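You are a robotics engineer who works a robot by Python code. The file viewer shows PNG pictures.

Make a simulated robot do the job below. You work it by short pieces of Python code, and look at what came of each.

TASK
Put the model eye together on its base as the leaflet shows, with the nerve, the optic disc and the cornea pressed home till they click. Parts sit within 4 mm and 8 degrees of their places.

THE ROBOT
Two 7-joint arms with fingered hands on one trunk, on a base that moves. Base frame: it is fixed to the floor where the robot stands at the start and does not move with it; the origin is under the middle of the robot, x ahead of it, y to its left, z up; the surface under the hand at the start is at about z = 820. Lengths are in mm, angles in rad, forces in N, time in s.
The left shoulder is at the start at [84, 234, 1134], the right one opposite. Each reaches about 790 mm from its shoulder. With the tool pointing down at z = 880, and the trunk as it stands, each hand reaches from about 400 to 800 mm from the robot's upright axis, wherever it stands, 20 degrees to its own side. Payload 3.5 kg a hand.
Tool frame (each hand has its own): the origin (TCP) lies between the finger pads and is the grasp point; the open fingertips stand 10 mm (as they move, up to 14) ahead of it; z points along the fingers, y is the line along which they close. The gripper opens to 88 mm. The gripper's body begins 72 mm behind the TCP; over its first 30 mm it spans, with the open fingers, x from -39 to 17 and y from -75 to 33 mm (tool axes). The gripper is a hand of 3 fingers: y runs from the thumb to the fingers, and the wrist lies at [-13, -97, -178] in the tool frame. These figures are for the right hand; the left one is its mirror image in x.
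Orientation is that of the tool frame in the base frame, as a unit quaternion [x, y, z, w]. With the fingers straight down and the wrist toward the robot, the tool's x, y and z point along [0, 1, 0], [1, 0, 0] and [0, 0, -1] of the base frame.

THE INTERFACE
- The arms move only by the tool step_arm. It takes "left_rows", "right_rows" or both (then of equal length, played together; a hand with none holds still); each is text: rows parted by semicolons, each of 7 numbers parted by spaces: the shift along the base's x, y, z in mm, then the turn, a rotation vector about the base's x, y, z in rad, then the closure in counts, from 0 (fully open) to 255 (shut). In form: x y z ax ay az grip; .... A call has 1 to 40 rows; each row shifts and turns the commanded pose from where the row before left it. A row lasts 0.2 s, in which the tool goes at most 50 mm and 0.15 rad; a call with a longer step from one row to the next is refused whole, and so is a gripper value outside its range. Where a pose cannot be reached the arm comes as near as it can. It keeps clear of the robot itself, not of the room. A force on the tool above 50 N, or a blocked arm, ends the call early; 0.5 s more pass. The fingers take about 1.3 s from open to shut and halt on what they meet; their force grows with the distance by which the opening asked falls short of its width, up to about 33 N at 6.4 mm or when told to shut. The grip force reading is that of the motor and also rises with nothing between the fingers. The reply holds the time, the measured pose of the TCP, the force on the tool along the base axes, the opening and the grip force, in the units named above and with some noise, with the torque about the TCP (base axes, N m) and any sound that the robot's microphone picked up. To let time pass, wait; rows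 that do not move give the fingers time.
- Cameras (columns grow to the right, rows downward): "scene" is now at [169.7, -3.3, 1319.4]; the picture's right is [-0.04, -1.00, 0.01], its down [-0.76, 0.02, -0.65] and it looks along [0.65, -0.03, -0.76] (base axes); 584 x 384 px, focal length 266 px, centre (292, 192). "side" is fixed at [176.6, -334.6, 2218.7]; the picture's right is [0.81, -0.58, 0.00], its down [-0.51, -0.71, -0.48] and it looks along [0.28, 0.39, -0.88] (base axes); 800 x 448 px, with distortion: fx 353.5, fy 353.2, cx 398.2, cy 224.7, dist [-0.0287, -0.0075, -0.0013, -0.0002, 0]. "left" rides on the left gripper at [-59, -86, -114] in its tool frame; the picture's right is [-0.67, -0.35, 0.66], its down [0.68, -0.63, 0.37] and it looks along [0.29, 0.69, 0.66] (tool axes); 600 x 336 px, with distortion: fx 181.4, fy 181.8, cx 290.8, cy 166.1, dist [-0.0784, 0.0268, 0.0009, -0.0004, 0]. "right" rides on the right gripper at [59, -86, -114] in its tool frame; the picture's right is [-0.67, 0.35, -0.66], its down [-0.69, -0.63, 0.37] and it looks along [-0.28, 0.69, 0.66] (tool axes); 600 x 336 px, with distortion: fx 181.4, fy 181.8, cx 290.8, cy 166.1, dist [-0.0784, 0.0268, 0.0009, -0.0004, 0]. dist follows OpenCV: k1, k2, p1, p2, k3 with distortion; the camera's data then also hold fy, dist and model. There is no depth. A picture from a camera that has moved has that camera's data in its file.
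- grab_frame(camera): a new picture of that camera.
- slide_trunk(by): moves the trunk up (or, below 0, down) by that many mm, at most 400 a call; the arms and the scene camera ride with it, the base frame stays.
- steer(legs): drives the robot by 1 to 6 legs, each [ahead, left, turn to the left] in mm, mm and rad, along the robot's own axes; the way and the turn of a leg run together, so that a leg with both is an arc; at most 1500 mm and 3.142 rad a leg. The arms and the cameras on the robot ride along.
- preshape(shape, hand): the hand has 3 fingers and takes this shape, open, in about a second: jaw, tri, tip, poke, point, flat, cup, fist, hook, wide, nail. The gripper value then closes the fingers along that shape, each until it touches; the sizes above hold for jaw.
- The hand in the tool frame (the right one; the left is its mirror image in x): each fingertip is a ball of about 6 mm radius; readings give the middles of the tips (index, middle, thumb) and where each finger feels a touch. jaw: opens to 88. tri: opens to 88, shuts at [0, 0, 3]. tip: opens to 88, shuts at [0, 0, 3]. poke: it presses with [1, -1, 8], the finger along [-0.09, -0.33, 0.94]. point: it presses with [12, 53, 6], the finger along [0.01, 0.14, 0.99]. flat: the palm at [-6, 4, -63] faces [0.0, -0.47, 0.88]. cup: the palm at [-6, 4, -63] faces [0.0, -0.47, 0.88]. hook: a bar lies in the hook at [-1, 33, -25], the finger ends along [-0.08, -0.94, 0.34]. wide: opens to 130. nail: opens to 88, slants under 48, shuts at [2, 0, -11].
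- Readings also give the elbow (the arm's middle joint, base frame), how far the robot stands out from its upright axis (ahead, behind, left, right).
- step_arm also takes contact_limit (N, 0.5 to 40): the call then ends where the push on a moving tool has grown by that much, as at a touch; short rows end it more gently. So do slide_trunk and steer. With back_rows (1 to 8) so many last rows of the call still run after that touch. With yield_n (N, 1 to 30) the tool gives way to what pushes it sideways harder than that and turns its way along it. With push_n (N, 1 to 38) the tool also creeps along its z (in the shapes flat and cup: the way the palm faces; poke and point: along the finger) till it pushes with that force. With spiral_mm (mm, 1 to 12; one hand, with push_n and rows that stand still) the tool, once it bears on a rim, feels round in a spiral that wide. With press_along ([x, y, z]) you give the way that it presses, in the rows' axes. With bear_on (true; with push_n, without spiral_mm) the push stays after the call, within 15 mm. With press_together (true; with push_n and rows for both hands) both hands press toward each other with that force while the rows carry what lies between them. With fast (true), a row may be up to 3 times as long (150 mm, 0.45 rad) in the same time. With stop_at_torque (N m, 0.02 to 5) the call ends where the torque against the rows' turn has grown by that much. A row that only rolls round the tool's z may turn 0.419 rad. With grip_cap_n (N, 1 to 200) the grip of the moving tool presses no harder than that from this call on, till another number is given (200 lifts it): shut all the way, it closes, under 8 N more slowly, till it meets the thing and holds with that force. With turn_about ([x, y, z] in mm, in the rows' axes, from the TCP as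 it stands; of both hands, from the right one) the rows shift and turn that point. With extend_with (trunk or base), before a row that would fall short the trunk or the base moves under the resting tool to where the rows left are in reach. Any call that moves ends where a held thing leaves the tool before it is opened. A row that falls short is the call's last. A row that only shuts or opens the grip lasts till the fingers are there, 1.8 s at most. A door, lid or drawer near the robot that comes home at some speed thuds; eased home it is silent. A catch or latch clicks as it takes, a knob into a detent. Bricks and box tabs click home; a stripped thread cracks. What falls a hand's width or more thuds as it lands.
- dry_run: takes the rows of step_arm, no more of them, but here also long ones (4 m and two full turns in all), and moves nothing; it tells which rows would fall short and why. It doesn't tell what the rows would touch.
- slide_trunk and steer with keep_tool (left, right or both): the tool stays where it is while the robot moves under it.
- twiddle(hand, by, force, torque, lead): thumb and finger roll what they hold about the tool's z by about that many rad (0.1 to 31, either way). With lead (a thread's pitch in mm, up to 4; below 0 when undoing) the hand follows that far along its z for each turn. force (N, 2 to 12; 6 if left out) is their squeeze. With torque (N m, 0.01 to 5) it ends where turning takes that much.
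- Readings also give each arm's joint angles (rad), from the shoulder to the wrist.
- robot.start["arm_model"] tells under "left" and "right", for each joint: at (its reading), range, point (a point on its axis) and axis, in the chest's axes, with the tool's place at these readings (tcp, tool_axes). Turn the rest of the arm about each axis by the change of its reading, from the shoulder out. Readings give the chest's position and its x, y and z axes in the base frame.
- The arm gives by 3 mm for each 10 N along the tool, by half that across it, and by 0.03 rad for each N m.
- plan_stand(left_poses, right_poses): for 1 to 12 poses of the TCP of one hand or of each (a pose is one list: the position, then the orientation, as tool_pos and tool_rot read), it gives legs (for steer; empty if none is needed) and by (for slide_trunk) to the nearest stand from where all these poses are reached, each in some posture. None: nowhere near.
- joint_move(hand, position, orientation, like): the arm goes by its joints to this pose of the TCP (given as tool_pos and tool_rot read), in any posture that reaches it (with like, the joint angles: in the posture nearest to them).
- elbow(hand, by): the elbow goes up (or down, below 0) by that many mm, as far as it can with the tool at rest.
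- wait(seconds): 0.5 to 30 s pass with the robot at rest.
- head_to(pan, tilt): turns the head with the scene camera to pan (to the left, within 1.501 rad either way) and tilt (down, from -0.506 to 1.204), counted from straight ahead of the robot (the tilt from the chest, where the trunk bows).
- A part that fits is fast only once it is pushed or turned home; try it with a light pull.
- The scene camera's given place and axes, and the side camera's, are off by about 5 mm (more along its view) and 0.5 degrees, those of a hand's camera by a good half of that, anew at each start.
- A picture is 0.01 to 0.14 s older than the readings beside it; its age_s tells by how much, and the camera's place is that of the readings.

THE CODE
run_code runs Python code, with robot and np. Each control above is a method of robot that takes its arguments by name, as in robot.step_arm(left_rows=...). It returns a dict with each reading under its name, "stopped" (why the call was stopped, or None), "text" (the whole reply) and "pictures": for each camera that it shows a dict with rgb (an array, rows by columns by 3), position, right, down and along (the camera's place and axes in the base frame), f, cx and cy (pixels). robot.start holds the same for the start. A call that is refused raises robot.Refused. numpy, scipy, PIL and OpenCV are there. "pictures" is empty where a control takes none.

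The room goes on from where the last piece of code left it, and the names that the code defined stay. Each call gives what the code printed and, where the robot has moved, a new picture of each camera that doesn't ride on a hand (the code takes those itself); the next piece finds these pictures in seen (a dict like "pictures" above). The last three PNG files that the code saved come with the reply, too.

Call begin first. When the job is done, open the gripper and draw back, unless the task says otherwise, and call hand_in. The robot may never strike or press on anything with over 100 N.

Request:
begin()

```text
The code runs in /workdir/runs/start0.
time: 0.0
left_tool_pos: [452.1, 198.5, 1118.6]
left_tool_rot: [0.707, 0.707, -0.001, 0.0]
left_contact_force: [0.0, -0.9, 0.1]
left_torque: [0.01, 0.01, -0.01]
left_opening: 87.8
left_finger_force: 0.1
left_shape: jaw
left_fingertips: [[-4.3, 49.1, 1.4], [9.0, 51.0, 3.1], [-0.2, -50.4, 0.8]]
left_joint angles: [1.698, 1.405, -0.883, 2.218, 2.094, -1.955, 1.857]
left_elbow: [253.4, 472.1, 1222.3]
right_tool_pos: [515.5, -214.2, 1127.5]
right_tool_rot: [0.707, 0.707, 0.0, -0.001]
right_contact_force: [-0.1, 0.1, -0.3]
right_torque: [-0.01, -0.03, -0.01]
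right_opening: 87.7
right_finger_force: 0.0
right_shape: jaw
right_fingertips: [[4.6, 48.6, 1.6], [-8.4, 49.5, 3.0], [-0.1, -50.6, 0.6]]
right_joint angles: [1.888, 1.391, -1.192, 1.972, -2.208, 1.712, -2.616]
right_elbow: [258.6, -457.9, 1243.5]
trunk travel left (down, up): [-200.0, 255.0]
robot x, y, heading: [1.7, 0.6, -0.001]
stands out: [580.0, 230.0, 534.0, 524.0]
chest position: [24.2, 0.1, 1121.9]
chest axes: [[0.9847, 0.0, -0.174], [0.0, 1.0, 0.0], [0.174, 0.0, 0.9847]]
head pan, tilt: [-0.038, 0.693]
at 0 s; pictures: scene, side
```

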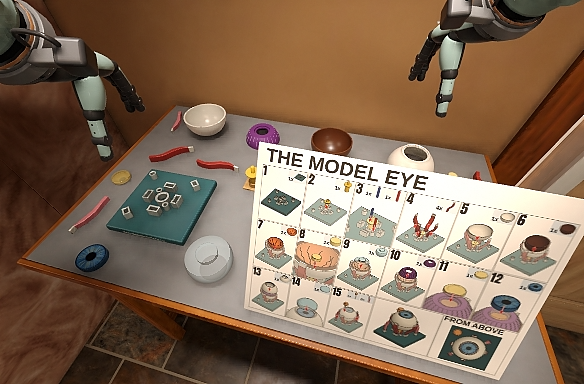

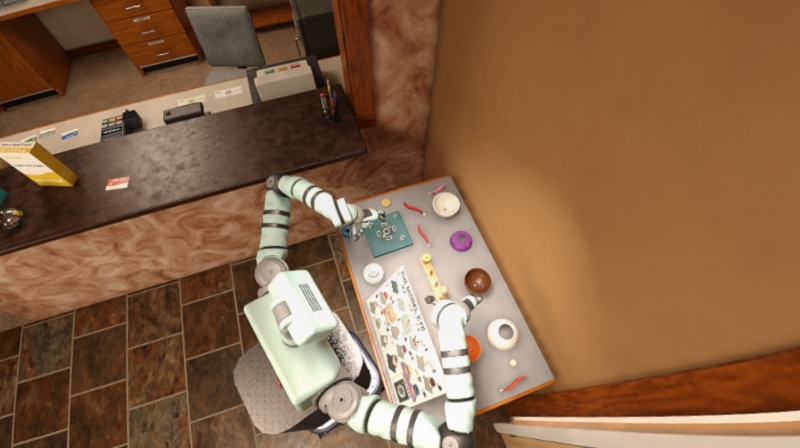

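```python
from PIL import Image
import cv2, os
def save(name, rgb, s=1, crop=None):
    im=Image.fromarray(np.asarray(rgb).astype(np.uint8))
    if crop: im=im.crop(crop)
    if s!=1: im=im.resize((int(im.width*s),int(im.height*s)),Image.LANCZOS)
    im.save(name)
print(robot.start.keys())
p=robot.start['pictures']
print({k:{a:(b if a!='rgb' else b.shape) for a,b in v.items()} for k,v in p.items()})
save('a.png',p['scene']['rgb'],4,(235,135,584,384))
l=robot.grab_frame(camera='left'); r=robot.grab_frame(camera='right')
print(l.keys()); print(l['text'])
save('l.png',l['pictures']['left']['rgb'],2);save('r.png',r['pictures']['right']['rgb'],2)
print(robot.start['arm_model'])
```

```text
dict_keys(['stopped', 'text', 'time', 'left_tool_pos', 'left_tool_rot', 'left_contact_force', 'left_torque', 'left_opening', 'left_finger_force', 'left_shape', 'left_fingertips', 'left_joint angles', 'left_elbow', 'right_tool_pos', 'right_tool_rot', 'right_contact_force', 'right_torque', 'right_opening', 'right_finger_force', 'right_shape', 'right_fingertips', 'right_joint angles', 'right_elbow', 'trunk travel left (down, up)', 'robot x, y, heading', 'stands out', 'chest position', 'chest axes', 'head pan, tilt', 'pictures', 'arm_model'])
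{'scene': {'position': array([ 169.7,   -3.3, 1319.4]), 'right': array([-0.0375, -0.9993,  0.0066]), 'down': array([-0.762 ,  0.0243, -0.6471]), 'along': array([ 0.6465, -0.0293, -0.7624]), 'f': 266.5, 'cx': 292.0, 'cy': 192.0, 'age_s': 0.042, 'rgb': (384, 584, 3)}, 'right': {'position': array([ 431.3, -158.2, 1240.3]), 'right': array([ 0.3478, -0.6702,  0.6556]), 'down': array([-0.6304, -0.6848, -0.3656]), 'along': array([ 0.6941, -0.2861, -0.6606]), 'f': 181.4, 'cx': 290.8, 'cy': 166.1, 'fy': 181.8, 'dist': array([-0.0784,  0.0268,  0.0009, -0.0004,  0.    ]), 'model': 'radial', 'age_s': 0.032, 'rgb': (336, 600, 3)}, 'left': {'position': array([ 365.7,  139.4, 1234.7]), 'right': array([-0.3492, -0.6707, -0.6543]), 'down': array([-0.6306,  0.6847, -0.3654]), 'along': array([ 0.6932,  0.285 , -0.6621]), 'f': 181.4, 'cx': 290.8, 'cy': 166.1, 'fy': 181.8, 'dist': array([-0.0784,  0.0268,  0.0009, -0.0004,  0.    ]), 'model': 'radial', 'age_s': 0.052, 'rgb': (336, 600, 3)}, 'side': {'position': array([ 176.6, -334.6, 2218.7]), 'right': array([ 0.8118, -0.5839,  0.    ]), 'down': array([-0.5132, -0.7135, -0.4769]), 'along': array([ 0.2785,  0.3872, -0.8789]), 'f': 353.5, 'cx': 398.2, 'cy': 224.7, 'fy': 353.2, 'dist': array([-0.0287, -0.0075, -0.0013, -0.0002,  0.    ]), 'model': 'radial', 'age_s': 0.065, 'rgb': (448, 800, 3)}}
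dict_keys(['stopped', 'text', 'taken', 'pictures'])
taken
{'left': {'at': [1.69768, 1.40429, -0.88331, 2.21831, 2.09492, -1.95459, 1.8579], 'range': [[-1.15192, 2.96706], [-0.40143, 2.56563], [-2.56563, 2.56563], [0.03491, 2.51327], [-2.86234, 2.86234], [-2.86234, 2.86234], [-3.00197, 3.00197]], 'point': [[36.2, 173.0, 0.7], [55.9, 233.8, 22.2], [96.1, 309.3, 51.1], [207.4, 469.9, 135.4], [247.5, 393.9, 177.9], [288.7, 211.5, 231.0], [329.0, 211.5, 193.5]], 'axis': [[0.001, -0.9553, -0.2955], [-0.1296, -0.2931, 0.9473], [-0.4452, -0.8364, -0.3197], [0.6624, -0.0674, -0.7461], [-0.2121, 0.9384, -0.273], [-0.9318, 0.2443, -0.2686], [-0.733, -0.0003, 0.6803]], 'slides': [False, False, False, False, False, False, False], 'tcp': [415.4, 198.8, 73.0], 'tool_axes': [[-0.0008, 1.0, -0.0004], [0.9844, 0.0009, 0.176], [0.176, -0.0003, -0.9844]]}, 'right': {'at': [1.88897, 1.39033, -1.19206, 1.97205, -2.20784, 1.71252, -2.61625], 'range': [[-1.15192, 2.96706], [-0.40143, 2.56563], [-2.56563, 2.56563], [0.03491, 2.51327], [-2.86234, 2.86234], [-2.86234, 2.86234], [-3.00197, 3.00197]], 'point': [[36.2, -173.0, 0.7], [55.0, -232.7, 25.8], [94.6, -305.3, 62.1], [206.1, -457.9, 159.9], [265.6, -394.1, 199.9], [351.5, -227.4, 251.2], [391.8, -227.4, 213.7]], 'axis': [[-0.001, -0.9553, 0.2955], [0.3158, -0.2807, -0.9064], [0.4378, -0.8044, 0.4016], [-0.6046, 0.0672, 0.7937], [0.4417, 0.8575, 0.2638], [0.0709, 0.7493, -0.6584], [0.7327, 0.0002, -0.6806]], 'slides': [False, False, False, False, False, False, False], 'tcp': [478.1, -214.7, 93.1], 'tool_axes': [[0.0, 1.0, 0.0002], [0.9845, 0.0, 0.1756], [0.1756, 0.0002, -0.9845]]}}
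at 0 s; pictures: a.png, l.png, r.png
```

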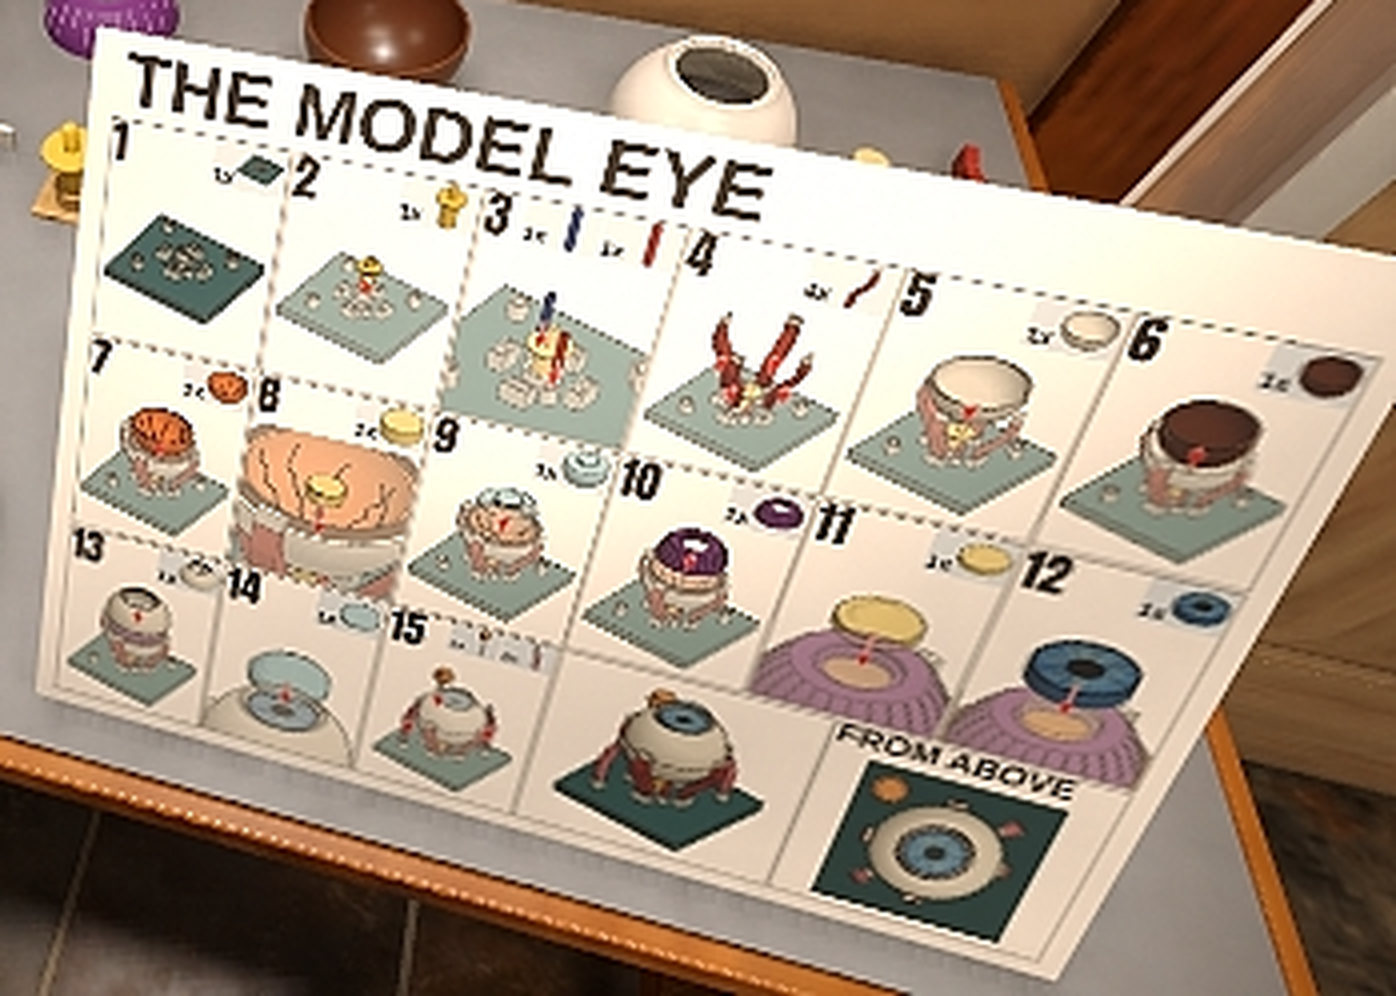

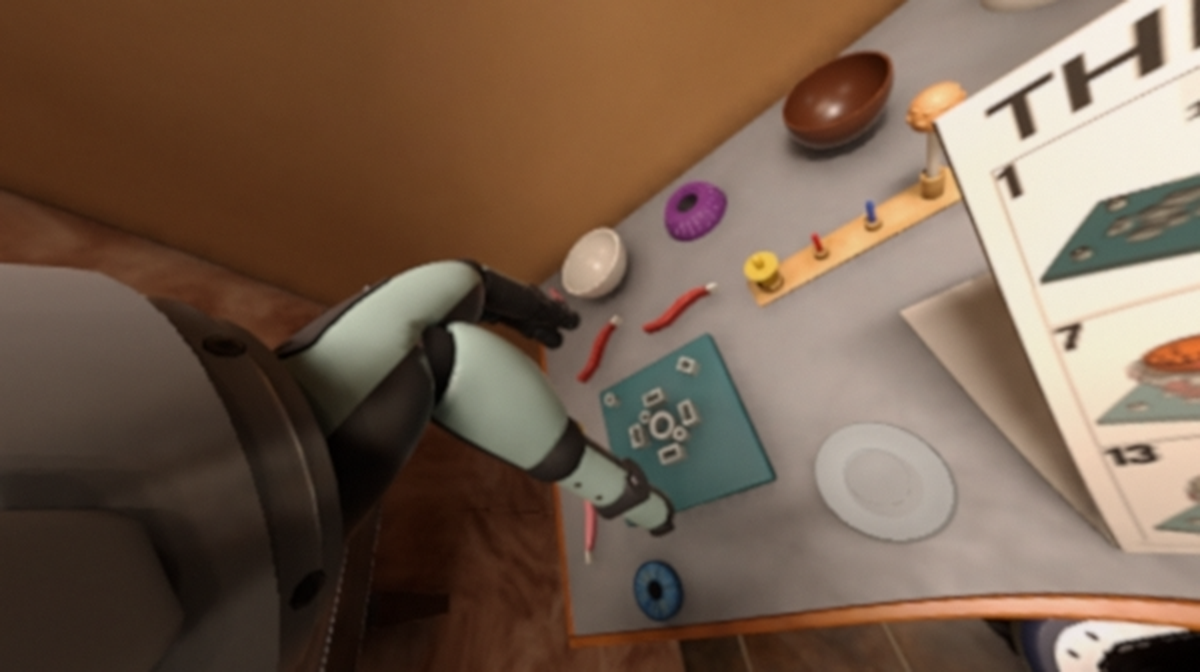

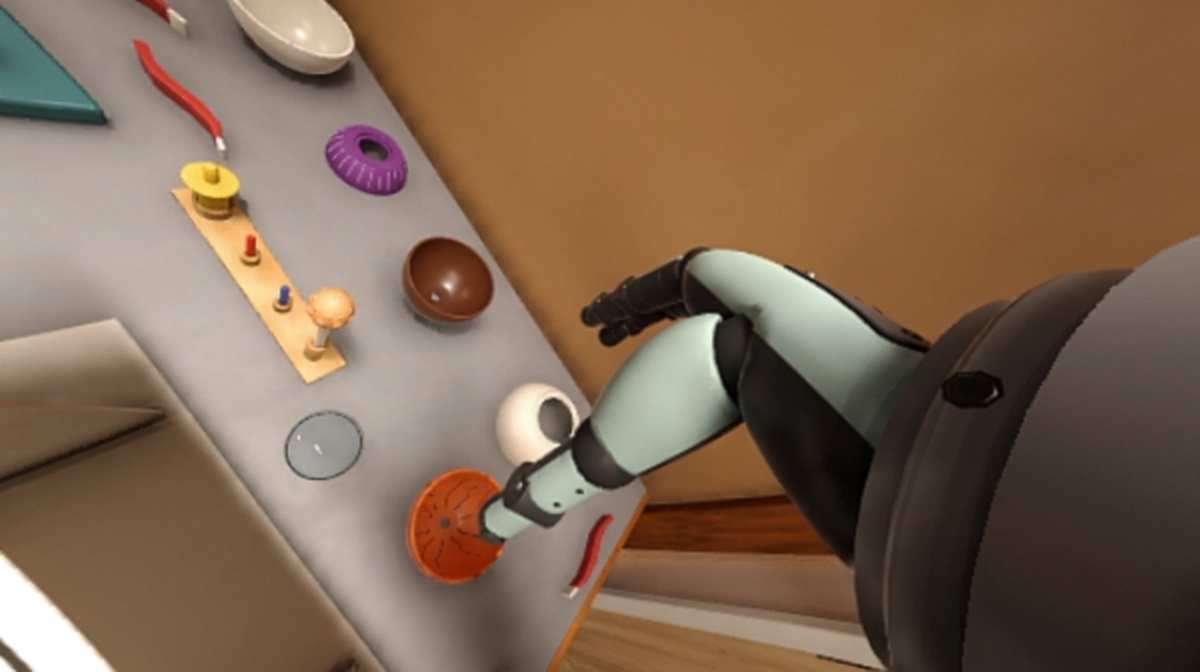

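```python
import time
from scipy.spatial.transform import Rotation as Rot
np.set_printoptions(precision=2,suppress=True,linewidth=160)
def Kd(c):
    K=np.array([[c['f'],0,c['cx']],[0,c.get('fy',c['f']),c['cy']],[0,0,1.]])
    return K,np.array(c.get('dist',np.zeros(5)),float)
def Rc(c): return np.array([c['right'],c['down'],c['along']],float).T
def ray(c,uv):
    K,d=Kd(c)
    p=cv2.undistortPointsIter(np.array(uv,float).reshape(-1,1,2),K,d,None,None,(cv2.TERM_CRITERIA_COUNT|cv2.TERM_CRITERIA_EPS,50,1e-9)).reshape(-1,2)
    v=np.c_[p,np.ones(len(p))]@Rc(c).T
    v/=np.linalg.norm(v,axis=1)[:,None]
    return v if np.ndim(uv)>1 else v[0]
def onz(c,uv,z):
    v=np.atleast_2d(ray(c,uv)); o=np.array(c['position'],float)
    P=o+v*((z-o[2])/v[:,2])[:,None]
    return P if np.ndim(uv)>1 else P[0]
def proj(c,P):
    K,d=Kd(c); Q=(np.atleast_2d(np.array(P,float))-c['position'])@Rc(c)
    x=Q[:,0]/Q[:,2];y=Q[:,1]/Q[:,2]; r2=x*x+y*y
    f=1+d[0]*r2+d[1]*r2**2+d[4]*r2**3
    xd=x*f+2*d[2]*x*y+d[3]*(r2+2*x*x); yd=y*f+d[2]*(r2+2*y*y)+2*d[3]*x*y
    uv=np.c_[K[0,0]*xd+K[0,2],K[1,1]*yd+K[1,2]]
    uv[Q[:,2]<=0]=-1e4
    return uv if np.ndim(P)>1 else uv[0]
def tri(obs):
    A=np.zeros((3,3));b=np.zeros(3)
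    L=[]
    for c,uv in obs:
        v=ray(c,uv);M=np.eye(3)-np.outer(v,v);A+=M;b+=M@c['position'];L.append((M,c['position']))
    P=np.linalg.solve(A,b)
    return P,np.array([np.linalg.norm(M@(P-o)) for M,o in L])
def grab(cam,n=1):
    cs=[robot.grab_frame(camera=cam)['pictures'][cam] for i in range(n)]
    c=dict(cs[-1]); c['rgb']=np.mean([x['rgb'].astype(np.float32) for x in cs],0)
    for k in ['position','right','down','along']: c[k]=np.mean([x[k] for x in cs],0)
    return c
def ortho(c,z,xr,yr,res=1.0):
    # top view: up = +x, left = +y
    xs=np.arange(xr[1],xr[0],-res); ys=np.arange(yr[1],yr[0],-res)
    X,Y=np.meshgrid(xs,ys,indexing='ij')
    uv=proj(c,np.c_[X.ravel(),Y.ravel(),np.full(X.size,z)]).astype(np.float32).reshape(X.shape+(2,))
    return np.clip(cv2.remap(np.asarray(c['rgb'],np.float32),uv[...,0],uv[...,1],cv2.INTER_CUBIC),0,255)
t0=time.time()
S0=grab('scene',6); D0=grab('side',6)
print(time.time()-t0)
save('a.png',S0['rgb'],5,(10,90,290,310))
save('b.png',D0['rgb'],4.5,(320,160,570,430))
print(onz(S0,[[17,262],[176,106],[482,153]],820))
```

```text
12.670500755310059
[[ 427.62  532.83  820.  ]
 [ 985.25  353.74  820.  ]
 [ 720.53 -564.7   820.  ]]
at 0 s; pictures: a.png, b.png
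```

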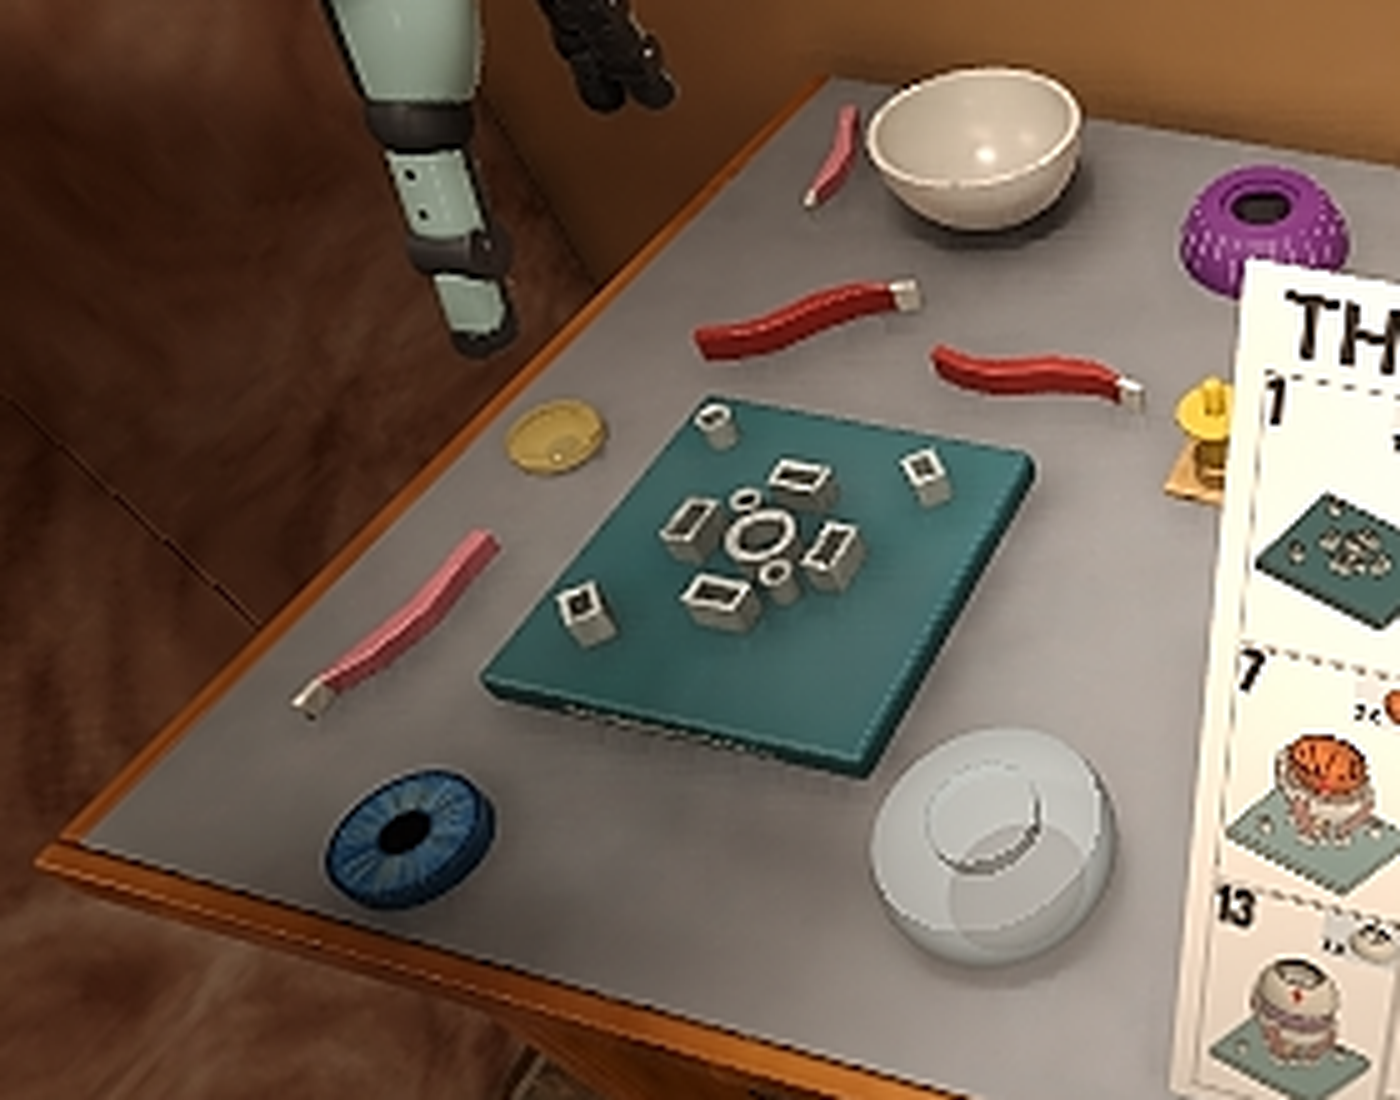

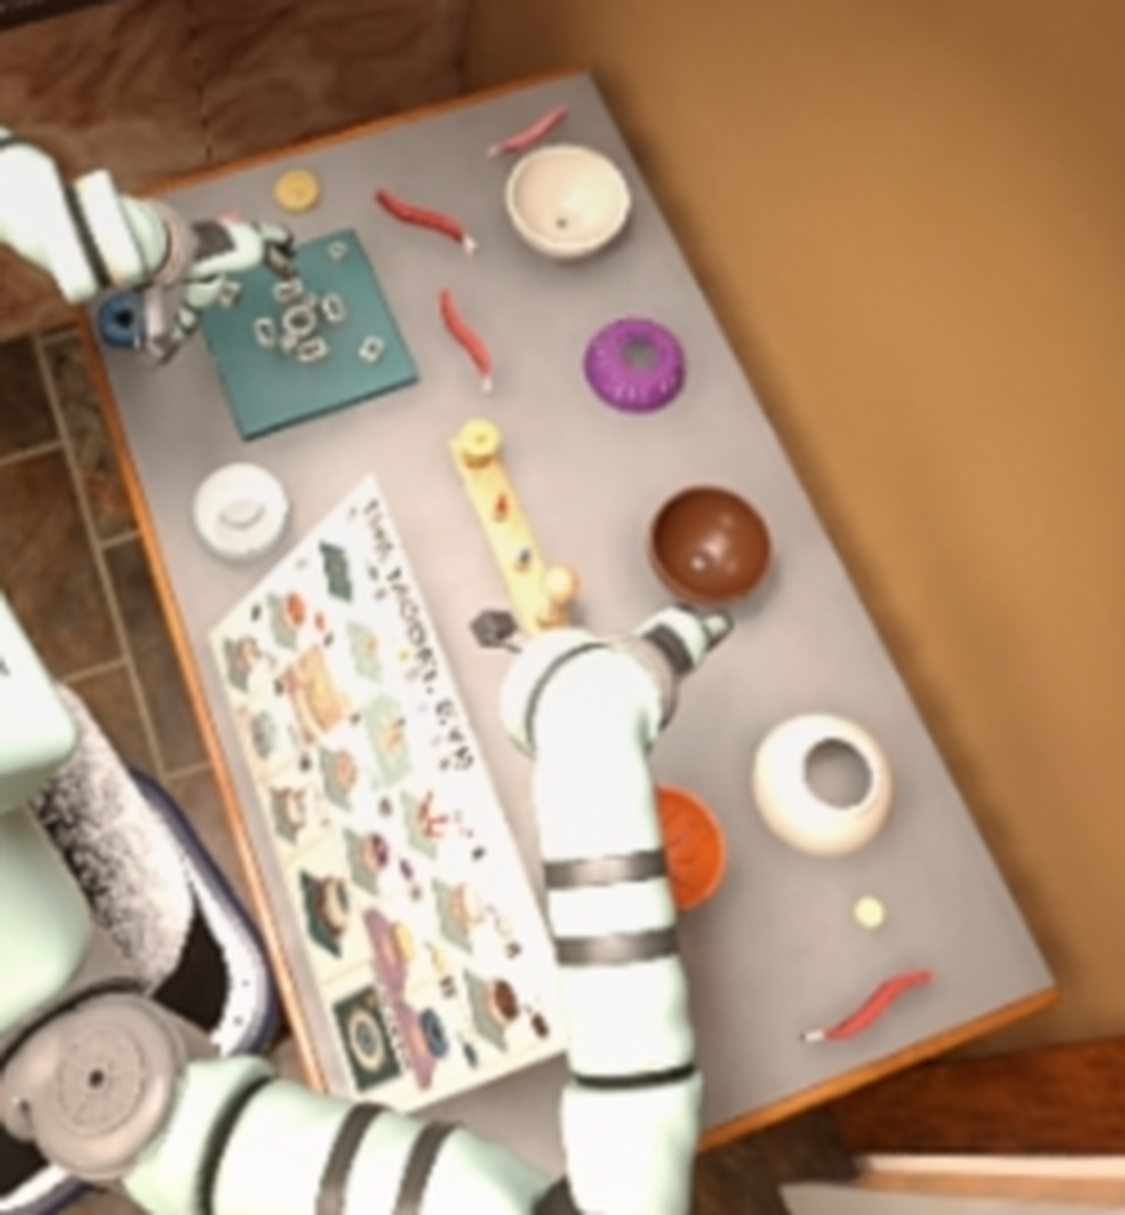

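```python
TL=tri([(S0,[259.2,142]),(D0,[320+372/4.5,160+474/4.5])]);print(TL)
BL=tri([(S0,[244,308]),(D0,[320+210/4.5,160+635/4.5])]);print(BL)
print(tri([(S0,[17.5,262]),(D0,[320+50/4.5,160+215/4.5])]))
print(tri([(S0,[176,105.5]),(D0,[320+587/4.5,160+69/4.5])]))
print(tri([(S0,[10+(1033/5),90+(462/5)]),(D0,[320+417/4.5,160+377/4.5])]))
print(onz(S0,[[499,380],[244,308]],820))
o=ortho(D0,820,(100,1050),(-650,600),1.0)
def grid(o,xr,yr,res,step=50,s=1):
    o=np.ascontiguousarray(np.clip(o,0,255).astype(np.uint8))
    for x in np.arange(np.ceil(xr[0]/step)*step,xr[1],step):
        r=int(round((xr[1]-x)/res)); cv2.line(o,(0,r),(8,r),(255,255,0),1); cv2.putText(o,str(int(x)),(10,r+4),0,0.4,(255,255,0),1)
        for y in np.arange(np.ceil(yr[0]/step)*step,yr[1],step):
            c=int(round((yr[1]-y)/res)); cv2.drawMarker(o,(c,r),(0,255,255),0,5,1)
    for y in np.arange(np.ceil(yr[0]/step)*step,yr[1],step):
        c=int(round((yr[1]-y)/res)); cv2.line(o,(c,0),(c,8),(255,255,0),1); cv2.putText(o,str(int(y)),(c-12,20),0,0.4,(255,255,0),1)
    return o
save('a.png',grid(o,(100,1050),(-650,600),1.0))
```

```text
(array([ 455.07,   27.37, 1088.04]), array([1.5, 1.5]))
(array([310.52,  64.95, 853.17]), array([4.33, 4.33]))
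(array([421.62, 528.14, 826.54]), array([3.95, 3.95]))
(array([985.55, 353.8 , 821.81]), array([0.53, 0.53]))
(array([607.75, 158.35, 845.28]), array([0.05, 0.05]))
[[ 202.54 -327.66  820.  ]
 [ 323.34   73.75  820.  ]]
at 0 s; pictures: a.png
```

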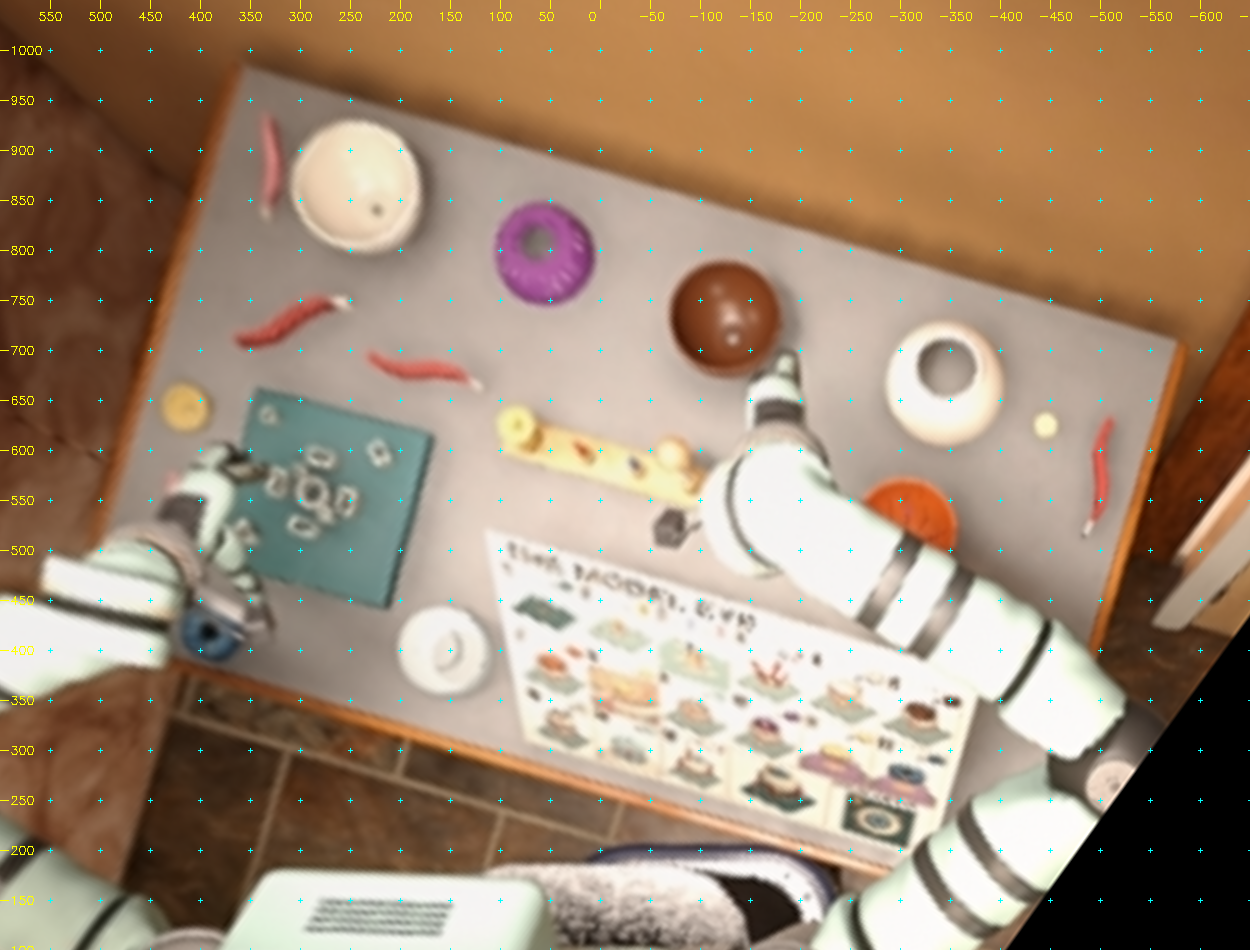

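```python
r=robot.head_to(pan=1.0,tilt=0.4); A=grab('scene')
r=robot.head_to(pan=-1.0,tilt=0.4); B=grab('scene')
r=robot.head_to(pan=-0.3,tilt=0.7); C=grab('scene',2)
save('a.png',A['rgb'],2);save('b.png',B['rgb'],2);save('c.png',C['rgb'],2.5)
print(r['text'])
print(A['position'],B['position'],C['position'])
```

```text
time: 5.5
left_tool_pos: [452.2, 198.7, 1118.6]
left_tool_rot: [0.707, 0.707, -0.001, 0.0]
left_contact_force: [0.0, -0.3, 0.8]
left_torque: [0.02, 0.01, -0.01]
left_opening: 87.8
left_finger_force: 0.1
left_shape: jaw
left_fingertips: [[-4.3, 49.1, 1.4], [9.0, 51.0, 3.1], [-0.2, -50.4, 0.8]]
left_joint angles: [1.698, 1.405, -0.883, 2.217, 2.096, -1.955, 1.857]
left_elbow: [253.4, 472.1, 1222.3]
right_tool_pos: [515.5, -214.1, 1127.5]
right_tool_rot: [0.707, 0.707, -0.001, -0.001]
right_contact_force: [0.2, -0.5, -0.1]
right_torque: [-0.01, -0.04, 0.01]
right_opening: 87.7
right_finger_force: 0.1
right_shape: jaw
right_fingertips: [[4.6, 48.6, 1.6], [-8.4, 49.5, 3.0], [-0.1, -50.6, 0.6]]
right_joint angles: [1.89, 1.389, -1.192, 1.97, -2.208, 1.714, -2.616]
right_elbow: [258.6, -457.9, 1243.5]
trunk travel left (down, up): [-200.0, 255.0]
robot x, y, heading: [1.7, 0.6, -0.001]
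stands out: [580.0, 230.0, 534.0, 524.0]
chest position: [24.2, 0.1, 1121.9]
chest axes: [[0.9847, 0.0, -0.174], [0.0, 1.0, 0.0], [0.174, 0.0, 0.9847]]
head pan, tilt: [-0.298, 0.7]
[ 139.1   80.7 1352.4] [ 138.8  -80.8 1352.4] [ 165.5  -25.9 1319.4]
at 5 s; pictures: scene, side, a.png, b.png, c.png
```

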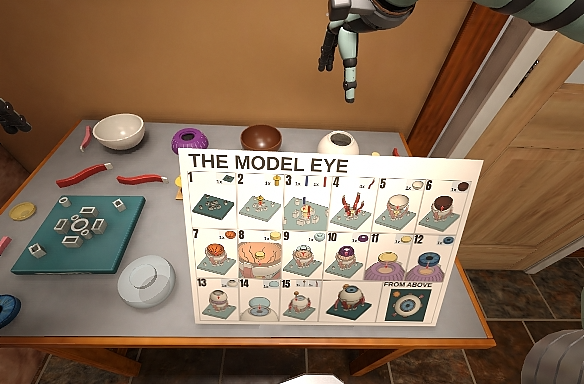

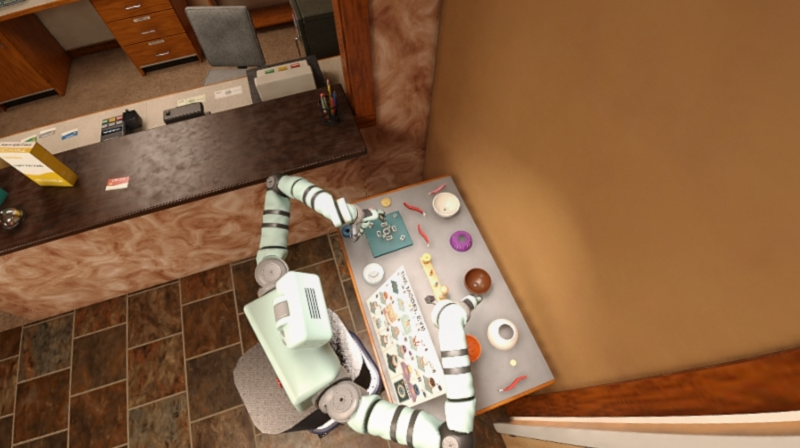

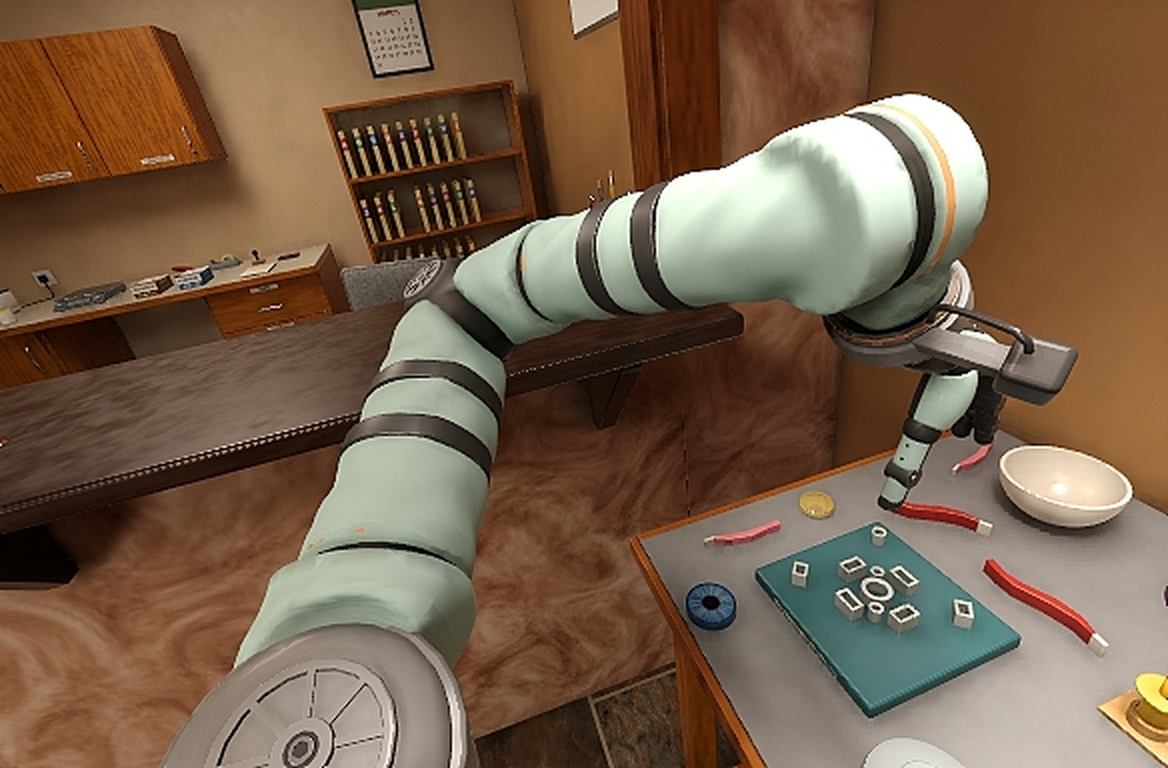

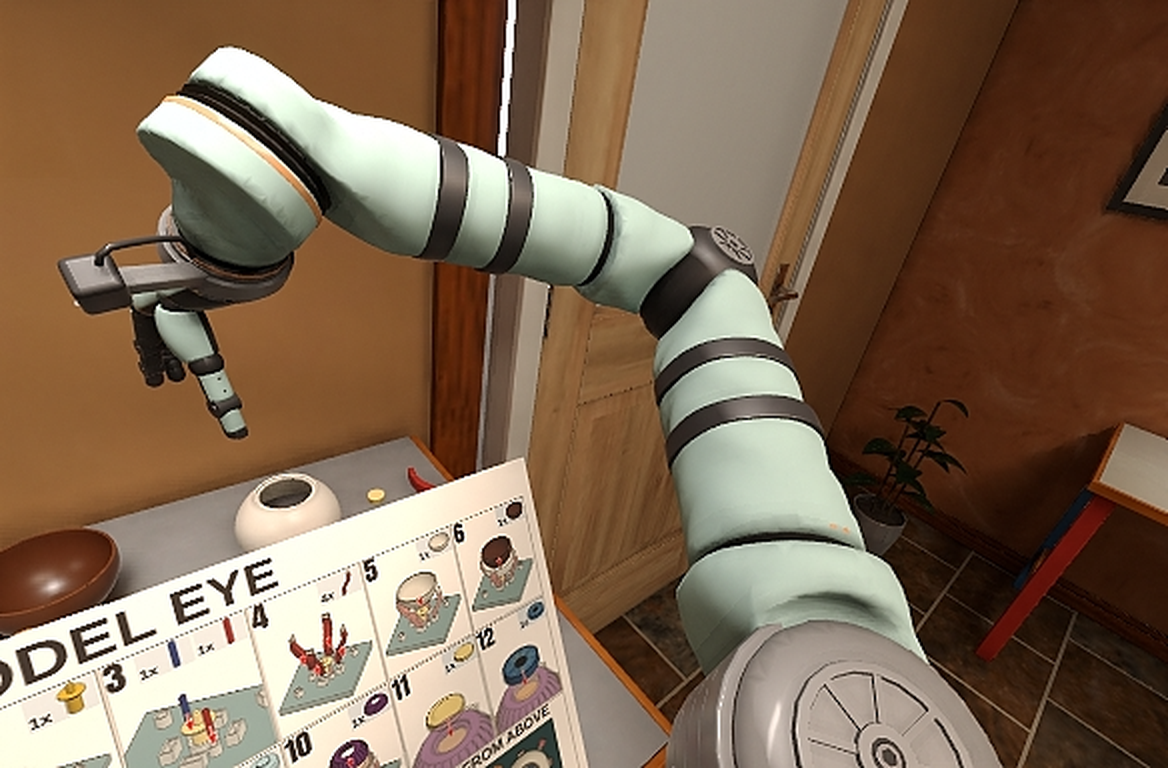

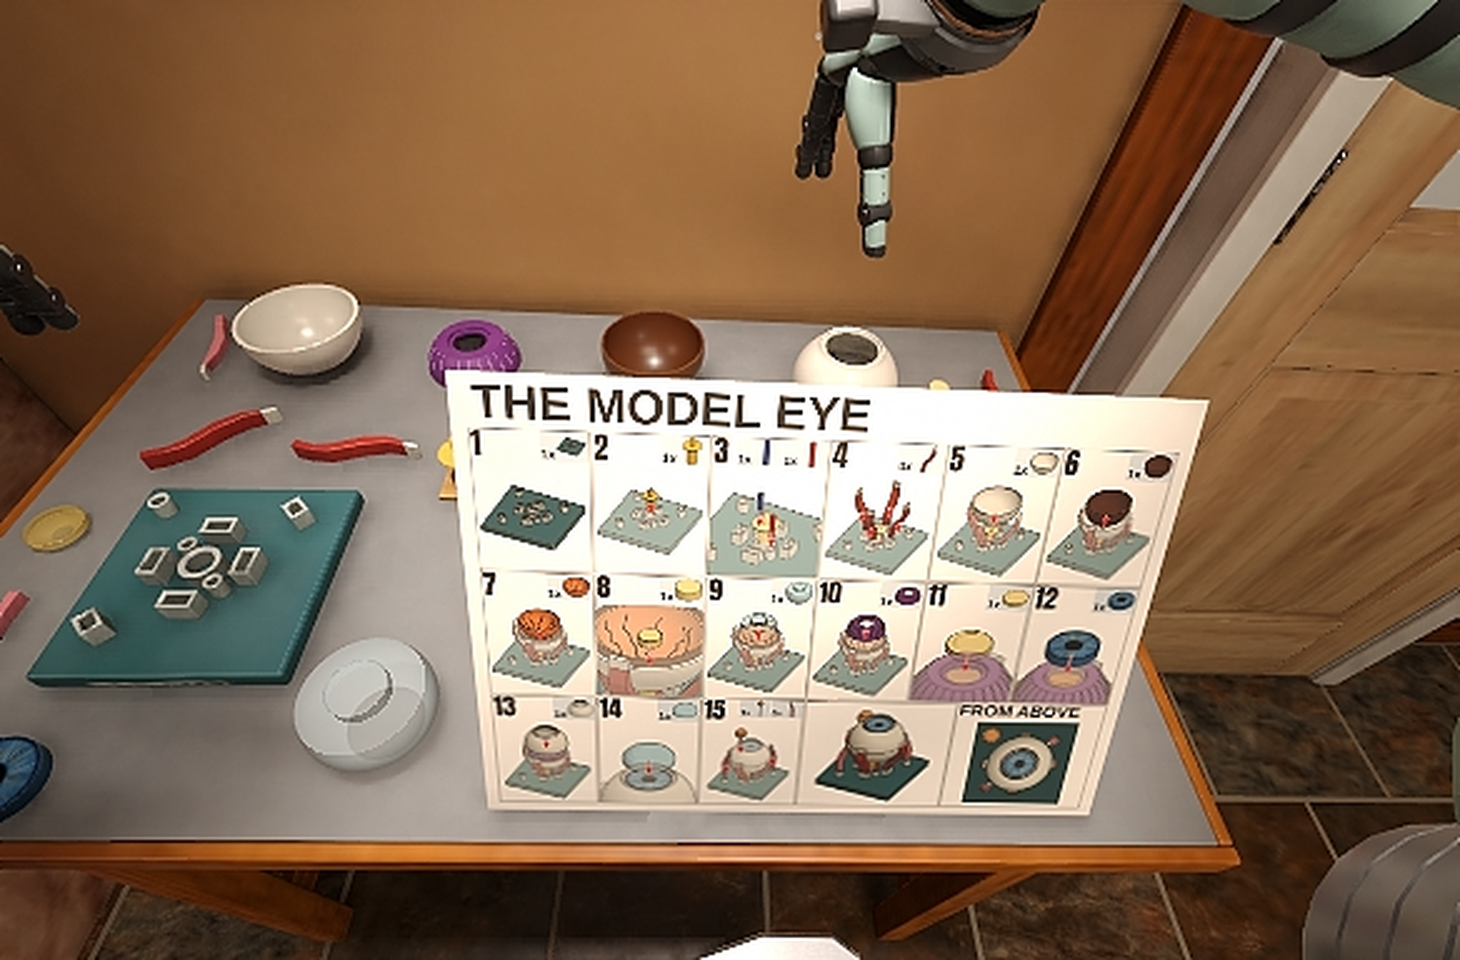

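```python
print(tri([(A,[743/2,314/2]),(D0,[366,152])]))
cz=tri([(A,[743/2,314/2]),(D0,[366,152])])[0][2]
print(onz(A,[[0,512/2],[360/2,415/2],[600/2,345/2]],cz))
print(onz(D0,[[0,252],[150,213],[366,152],[330,105]],cz))
for nm,uv in dict(TL=(447,370),TR=(1209,400),BL=(487,808),BR=(1090,814)).items():
    print(nm,ray(C,np.array(uv)/2.5))
print(tri([(C,[1209/2.5,400/2.5]),(B,[523/2,459/2])]))
print(tri([(C,[447/2.5,370/2.5]),(D0,[320+372/4.5,160+474/4.5])]))
print(onz(C,np.array([[1240,848],[0,845],[203,299],[1003,331]])/2.5,820))
AM=robot.start['arm_model']
def rodr(a,t):
    a=np.array(a)/np.linalg.norm(a); K=np.array([[0,-a[2],a[1]],[a[2],0,-a[0]],[-a[1],a[0],0]])
    return np.eye(3)+np.sin(t)*K+(1-np.cos(t))*K@K
def fk_chest(h,q):
    m=AM[h]; R=np.eye(3); t=np.zeros(3); pts=[];axs=[]
    for i in range(7):
        p=np.array(m['point'][i]); a=np.array(m['axis'][i])
        pts.append(R@p+t); axs.append(R@a)
        Ri=rodr(a,q[i]-m['at'][i]); ti=p-Ri@p
        t=R@ti+t; R=R@Ri
    return R@np.array(m['tcp'])+t, R@np.array(m['tool_axes']).T, np.array(pts), np.array(axs)
def fk(h,q,st):
    p,R,pts,axs=fk_chest(h,q); Cx=np.array(st['chest axes']).T; c=np.array(st['chest position'])
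    return Cx@p+c, Cx@R, pts@Cx.T+c, axs@Cx.T
ST=r
for h in ['left','right']:
    p,R,pts,axs=fk(h,ST[h+'_joint angles'],ST); print(p,ST[h+'_tool_pos']);print(R);print(pts); print((pts-p)@R); print(axs@R)
print(type(ST['left_tool_pos']),ST['left_tool_rot'])
```

```text
(array([ 627.95,  523.77, 1080.92]), array([2.16, 2.16]))
[[-160.03  755.92 1080.92]
 [ 171.44  662.35 1080.92]
 [ 453.76  598.05 1080.92]]
[[-731.19  933.39 1080.92]
 [-197.58  756.06 1080.92]
 [ 628.68  521.46 1080.92]
 [ 646.12  844.44 1080.92]]
TL [ 0.78  0.14 -0.62]
TR [ 0.39 -0.76 -0.52]
BL [ 0.3   0.18 -0.94]
BR [ 0.06 -0.52 -0.85]
(array([ 362.05, -402.05, 1059.42]), array([0.54, 0.54]))
(array([ 454.05,   24.78, 1090.49]), array([0.24, 0.24]))
[[ 154.84 -420.17  820.  ]
 [ 387.29  368.62  820.  ]
 [ 992.45  355.64  820.  ]
 [ 713.24 -578.24  820.  ]]
[ 446.09  199.26 1121.87] [452.2, 198.7, 1118.6]
[[-0.  1.  0.]
 [ 1.  0. -0.]
 [-0.  0. -1.]]
[[  59.97  173.1  1116.29]
 [  83.11  233.9  1134.04]
 [ 127.67  309.42 1155.53]
 [ 251.8   470.1  1219.24]
 [ 298.78  394.2  1254.21]
 [ 348.86  211.92 1299.51]
 [ 382.    211.94 1255.57]]
[[ -25.56 -386.16    4.9 ]
 [  35.2  -362.89  -12.84]
 [ 110.65 -318.18  -34.28]
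 [ 271.1  -193.68  -97.85]
 [ 195.12 -146.76 -132.69]
 [  12.74  -96.9  -177.82]
 [  12.72  -63.83 -133.82]]
[[-0.96 -0.05  0.29]
 [-0.29  0.04 -0.96]
 [-0.84 -0.5   0.24]
 [-0.07  0.52  0.85]
 [ 0.94 -0.26  0.23]
 [ 0.24 -0.96  0.1 ]
 [ 0.   -0.6  -0.8 ]]
[ 511.46 -214.39 1130.85] [515.5, -214.1, 1127.5]
[[ 0.  1.  0.]
 [ 1. -0.  0.]
 [ 0.  0. -1.]]
[[  59.97 -172.9  1116.29]
 [  82.84 -232.59 1137.75]
 [ 128.25 -305.12 1166.65]
 [ 255.25 -457.51 1243.65]
 [ 320.79 -393.75 1272.79]
 [ 414.32 -227.1  1308.57]
 [ 447.47 -227.11 1264.63]]
[[  40.81 -451.57   13.96]
 [ -18.83 -428.57   -7.53]
 [ -91.26 -383.02  -36.44]
 [-243.38 -255.69 -113.41]
 [-179.49 -190.2  -142.39]
 [ -12.67  -96.87 -177.87]
 [ -12.68  -63.78 -133.88]]
[[-0.95  0.05 -0.29]
 [-0.28  0.15  0.95]
 [-0.8   0.5  -0.32]
 [ 0.07 -0.46 -0.89]
 [ 0.86  0.48 -0.18]
 [ 0.75 -0.05  0.66]
 [ 0.    0.6   0.8 ]]
<class 'list'> [0.707, 0.707, -0.001, 0.0]
at 5 s; pictures: none, as the robot has not moved
```

```python
TH=np.radians(-16.4)
RT=rodr([0,0,1],TH)   # table frame -> base frame
def toT(p): return np.array(p,float)@RT
def frT(p): return np.array(p,float)@RT.T
GR={'left':0,'right':0}
LOG=[]
def upd(r):
    global ST
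    ST=r; LOG.append({k:v for k,v in r.items() if k!='pictures'}); return r
def pose(h,st=None):
    st=st or ST
    return np.array(st[h+'_tool_pos'],float), Rot.from_quat(st[h+'_tool_rot']).as_matrix()
def rv(R): return Rot.from_matrix(R).as_rotvec()
def rowtxt(rows): return '; '.join(' '.join('%.2f'%x for x in r[:3])+' '+' '.join('%.5f'%x for x in r[3:6])+' %d'%int(round(r[6])) for r in rows)
def mkrows(p0,R0,p1,R1,g,v=35,w=0.11,ease=True):
    d=np.array(p1,float)-p0; a=rv(R1@R0.T)
    n=max(np.linalg.norm(d)/v,np.linalg.norm(a)/w)
    if ease and n>2:
        m=int(np.ceil(n))+1; f=np.ones(m); f[0]=f[-1]=0.5; f/=f.sum()
    else:
        m=max(1,int(np.ceil(n))); f=np.ones(m)/m
    return [list(d*x)+list(a*x)+[g] for x in f]
def extra(r):
    known=set(robot.start.keys())
    return [l for l in r['text'].split('\n') if l.split(':')[0] not in known]
def show(h,r=None):
    r=r or ST; p,R=pose(h,r)
    print(h,'T',toT(p),'F(T)',toT(r[h+'_contact_force']),'open',r[h+'_opening'],'gf',r[h+'_finger_force'],'elbT',toT(r[h+'_elbow']).round(),'stop',r['stopped'],extra(r))
def play(h,rows,quiet=False,**kw):
    for i in range(0,len(rows),40):
        r=upd(robot.step_arm(**{h+'_rows':rowtxt(rows[i:i+40])},**kw))
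        GR[h]=rows[min(i+39,len(rows)-1)][6]
        if r['stopped']: break
    if not quiet or r['stopped']: show(h)
    return r
def go(h,pT=None,RTt=None,g=None,v=35,w=0.11,quiet=False,**kw):
    # target in the table frame
    p0,R0=pose(h)
    p1=p0 if pT is None else frT(pT); R1=R0 if RTt is None else RT@RTt
    return play(h,mkrows(p0,R0,p1,R1,GR[h] if g is None else g,v,w),quiet=quiet,**kw)
def rel(h,dT,g=None,v=35,quiet=False,**kw):
    I=np.eye(3)
    return play(h,mkrows(np.zeros(3),I,frT(dT),I,GR[h] if g is None else g,v),quiet=quiet,**kw)
def poseT(h,st=None):
    p,R=pose(h,st); return toT(p),RT.T@R
def dry(h,wps):
    p0,R0=pose(h); rows=[]
    for pT,RR in wps:
        p1=frT(pT);R1=RT@RR
        rows.append(list(p1-p0)+list(rv(R1@R0.T))+[GR[h]]); p0,R0=p1,R1
    return robot.dry_run(**{h+'_rows':rowtxt(rows)})
RD=np.array([[0,1,0],[1,0,0],[0,0,-1.]])
def Rz(d): return rodr([0,0,1],np.radians(d))
def Ry(d): return rodr([0,1,0],np.radians(d))
def Rx(d): return rodr([1,0,0],np.radians(d))
def camT(c):
    d=dict(c)
    for k in ['position','right','down','along']: d[k]=toT(c[k])
    return d
rows='0 0 25 0 0 0 0;'*3+'0 0 25 0 0 0 0'
r=upd(robot.step_arm(left_rows=rows,right_rows=rows))
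print(r['text']); print(r['pictures'].keys())
r=upd(robot.slide_trunk(by=-80,keep_tool='both')); print(r['text'])
```

```text
time: 7.3
left_tool_pos: [449.1, 198.2, 1221.9]
left_tool_rot: [0.707, 0.707, -0.001, 0.0]
left_contact_force: [0.3, 0.4, 0.2]
left_torque: [0.0, 0.01, 0.02]
left_opening: 87.8
left_finger_force: 0.1
left_shape: jaw
left_fingertips: [[-4.3, 49.1, 1.4], [9.0, 51.0, 3.1], [-0.2, -50.4, 0.8]]
left_joint angles: [2.0, 1.358, -0.939, 1.967, 2.377, -2.162, 1.841]
left_elbow: [251.8, 447.1, 1264.0]
right_tool_pos: [514.8, -214.6, 1230.0]
right_tool_rot: [0.707, 0.707, 0.0, -0.001]
right_contact_force: [-0.3, 0.2, 0.3]
right_torque: [0.0, 0.01, 0.02]
right_opening: 87.8
right_finger_force: 0.1
right_shape: jaw
right_fingertips: [[4.6, 48.6, 1.6], [-8.4, 49.5, 3.0], [-0.1, -50.6, 0.6]]
right_joint angles: [2.136, 1.323, -1.216, 1.719, -2.157, 1.925, -2.869]
right_elbow: [255.9, -430.1, 1287.5]
left joints allow a turn about the tool's z of: [1.396, -1.222]
right joints allow a turn about the tool's z of: [1.92, -0.175]
trunk travel left (down, up): [-200.0, 255.0]
robot x, y, heading: [1.7, 0.6, -0.001]
stands out: [579.0, 230.0, 514.0, 498.0]
chest position: [24.1, 0.1, 1121.9]
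chest axes: [[0.9848, 0.0, -0.1739], [0.0, 1.0, 0.0], [0.1739, 0.0, 0.9848]]
head pan, tilt: [-0.298, 0.7]
dict_keys([])
time: 9.2
left_tool_pos: [448.0, 198.7, 1223.3]
left_tool_rot: [0.707, 0.707, 0.0, 0.001]
left_contact_force: [0.9, 0.1, -0.2]
left_torque: [0.05, 0.0, 0.04]
left_opening: 87.8
left_finger_force: 0.0
left_shape: jaw
left_fingertips: [[-4.3, 49.1, 1.4], [9.0, 51.0, 3.1], [-0.2, -50.4, 0.8]]
left_joint angles: [2.433, 1.337, -1.03, 1.756, 2.7, -2.459, 1.967]
left_elbow: [273.8, 424.5, 1225.5]
right_tool_pos: [513.3, -214.0, 1229.5]
right_tool_rot: [0.707, 0.707, 0.0, -0.001]
right_contact_force: [-0.4, -0.1, 0.6]
right_torque: [-0.01, 0.02, 0.0]
right_opening: 87.8
right_finger_force: 0.1
right_shape: jaw
right_fingertips: [[4.6, 48.6, 1.6], [-8.4, 49.5, 3.0], [-0.1, -50.6, 0.6]]
right_joint angles: [2.758, 1.311, -1.635, 1.529, -1.951, 1.972, -3.009]
right_elbow: [247.5, -408.2, 1261.8]
trunk travel left (down, up): [-120.0, 335.0]
robot x, y, heading: [1.7, 0.6, -0.001]
stands out: [578.0, 238.0, 495.0, 479.0]
chest position: [60.7, 0.4, 1034.7]
chest axes: [[0.957, 0.0, -0.2901], [0.0, 1.0, 0.0001], [0.2901, -0.0001, 0.957]]
head pan, tilt: [-0.298, 0.7]
at 9 s; pictures: scene, side
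```

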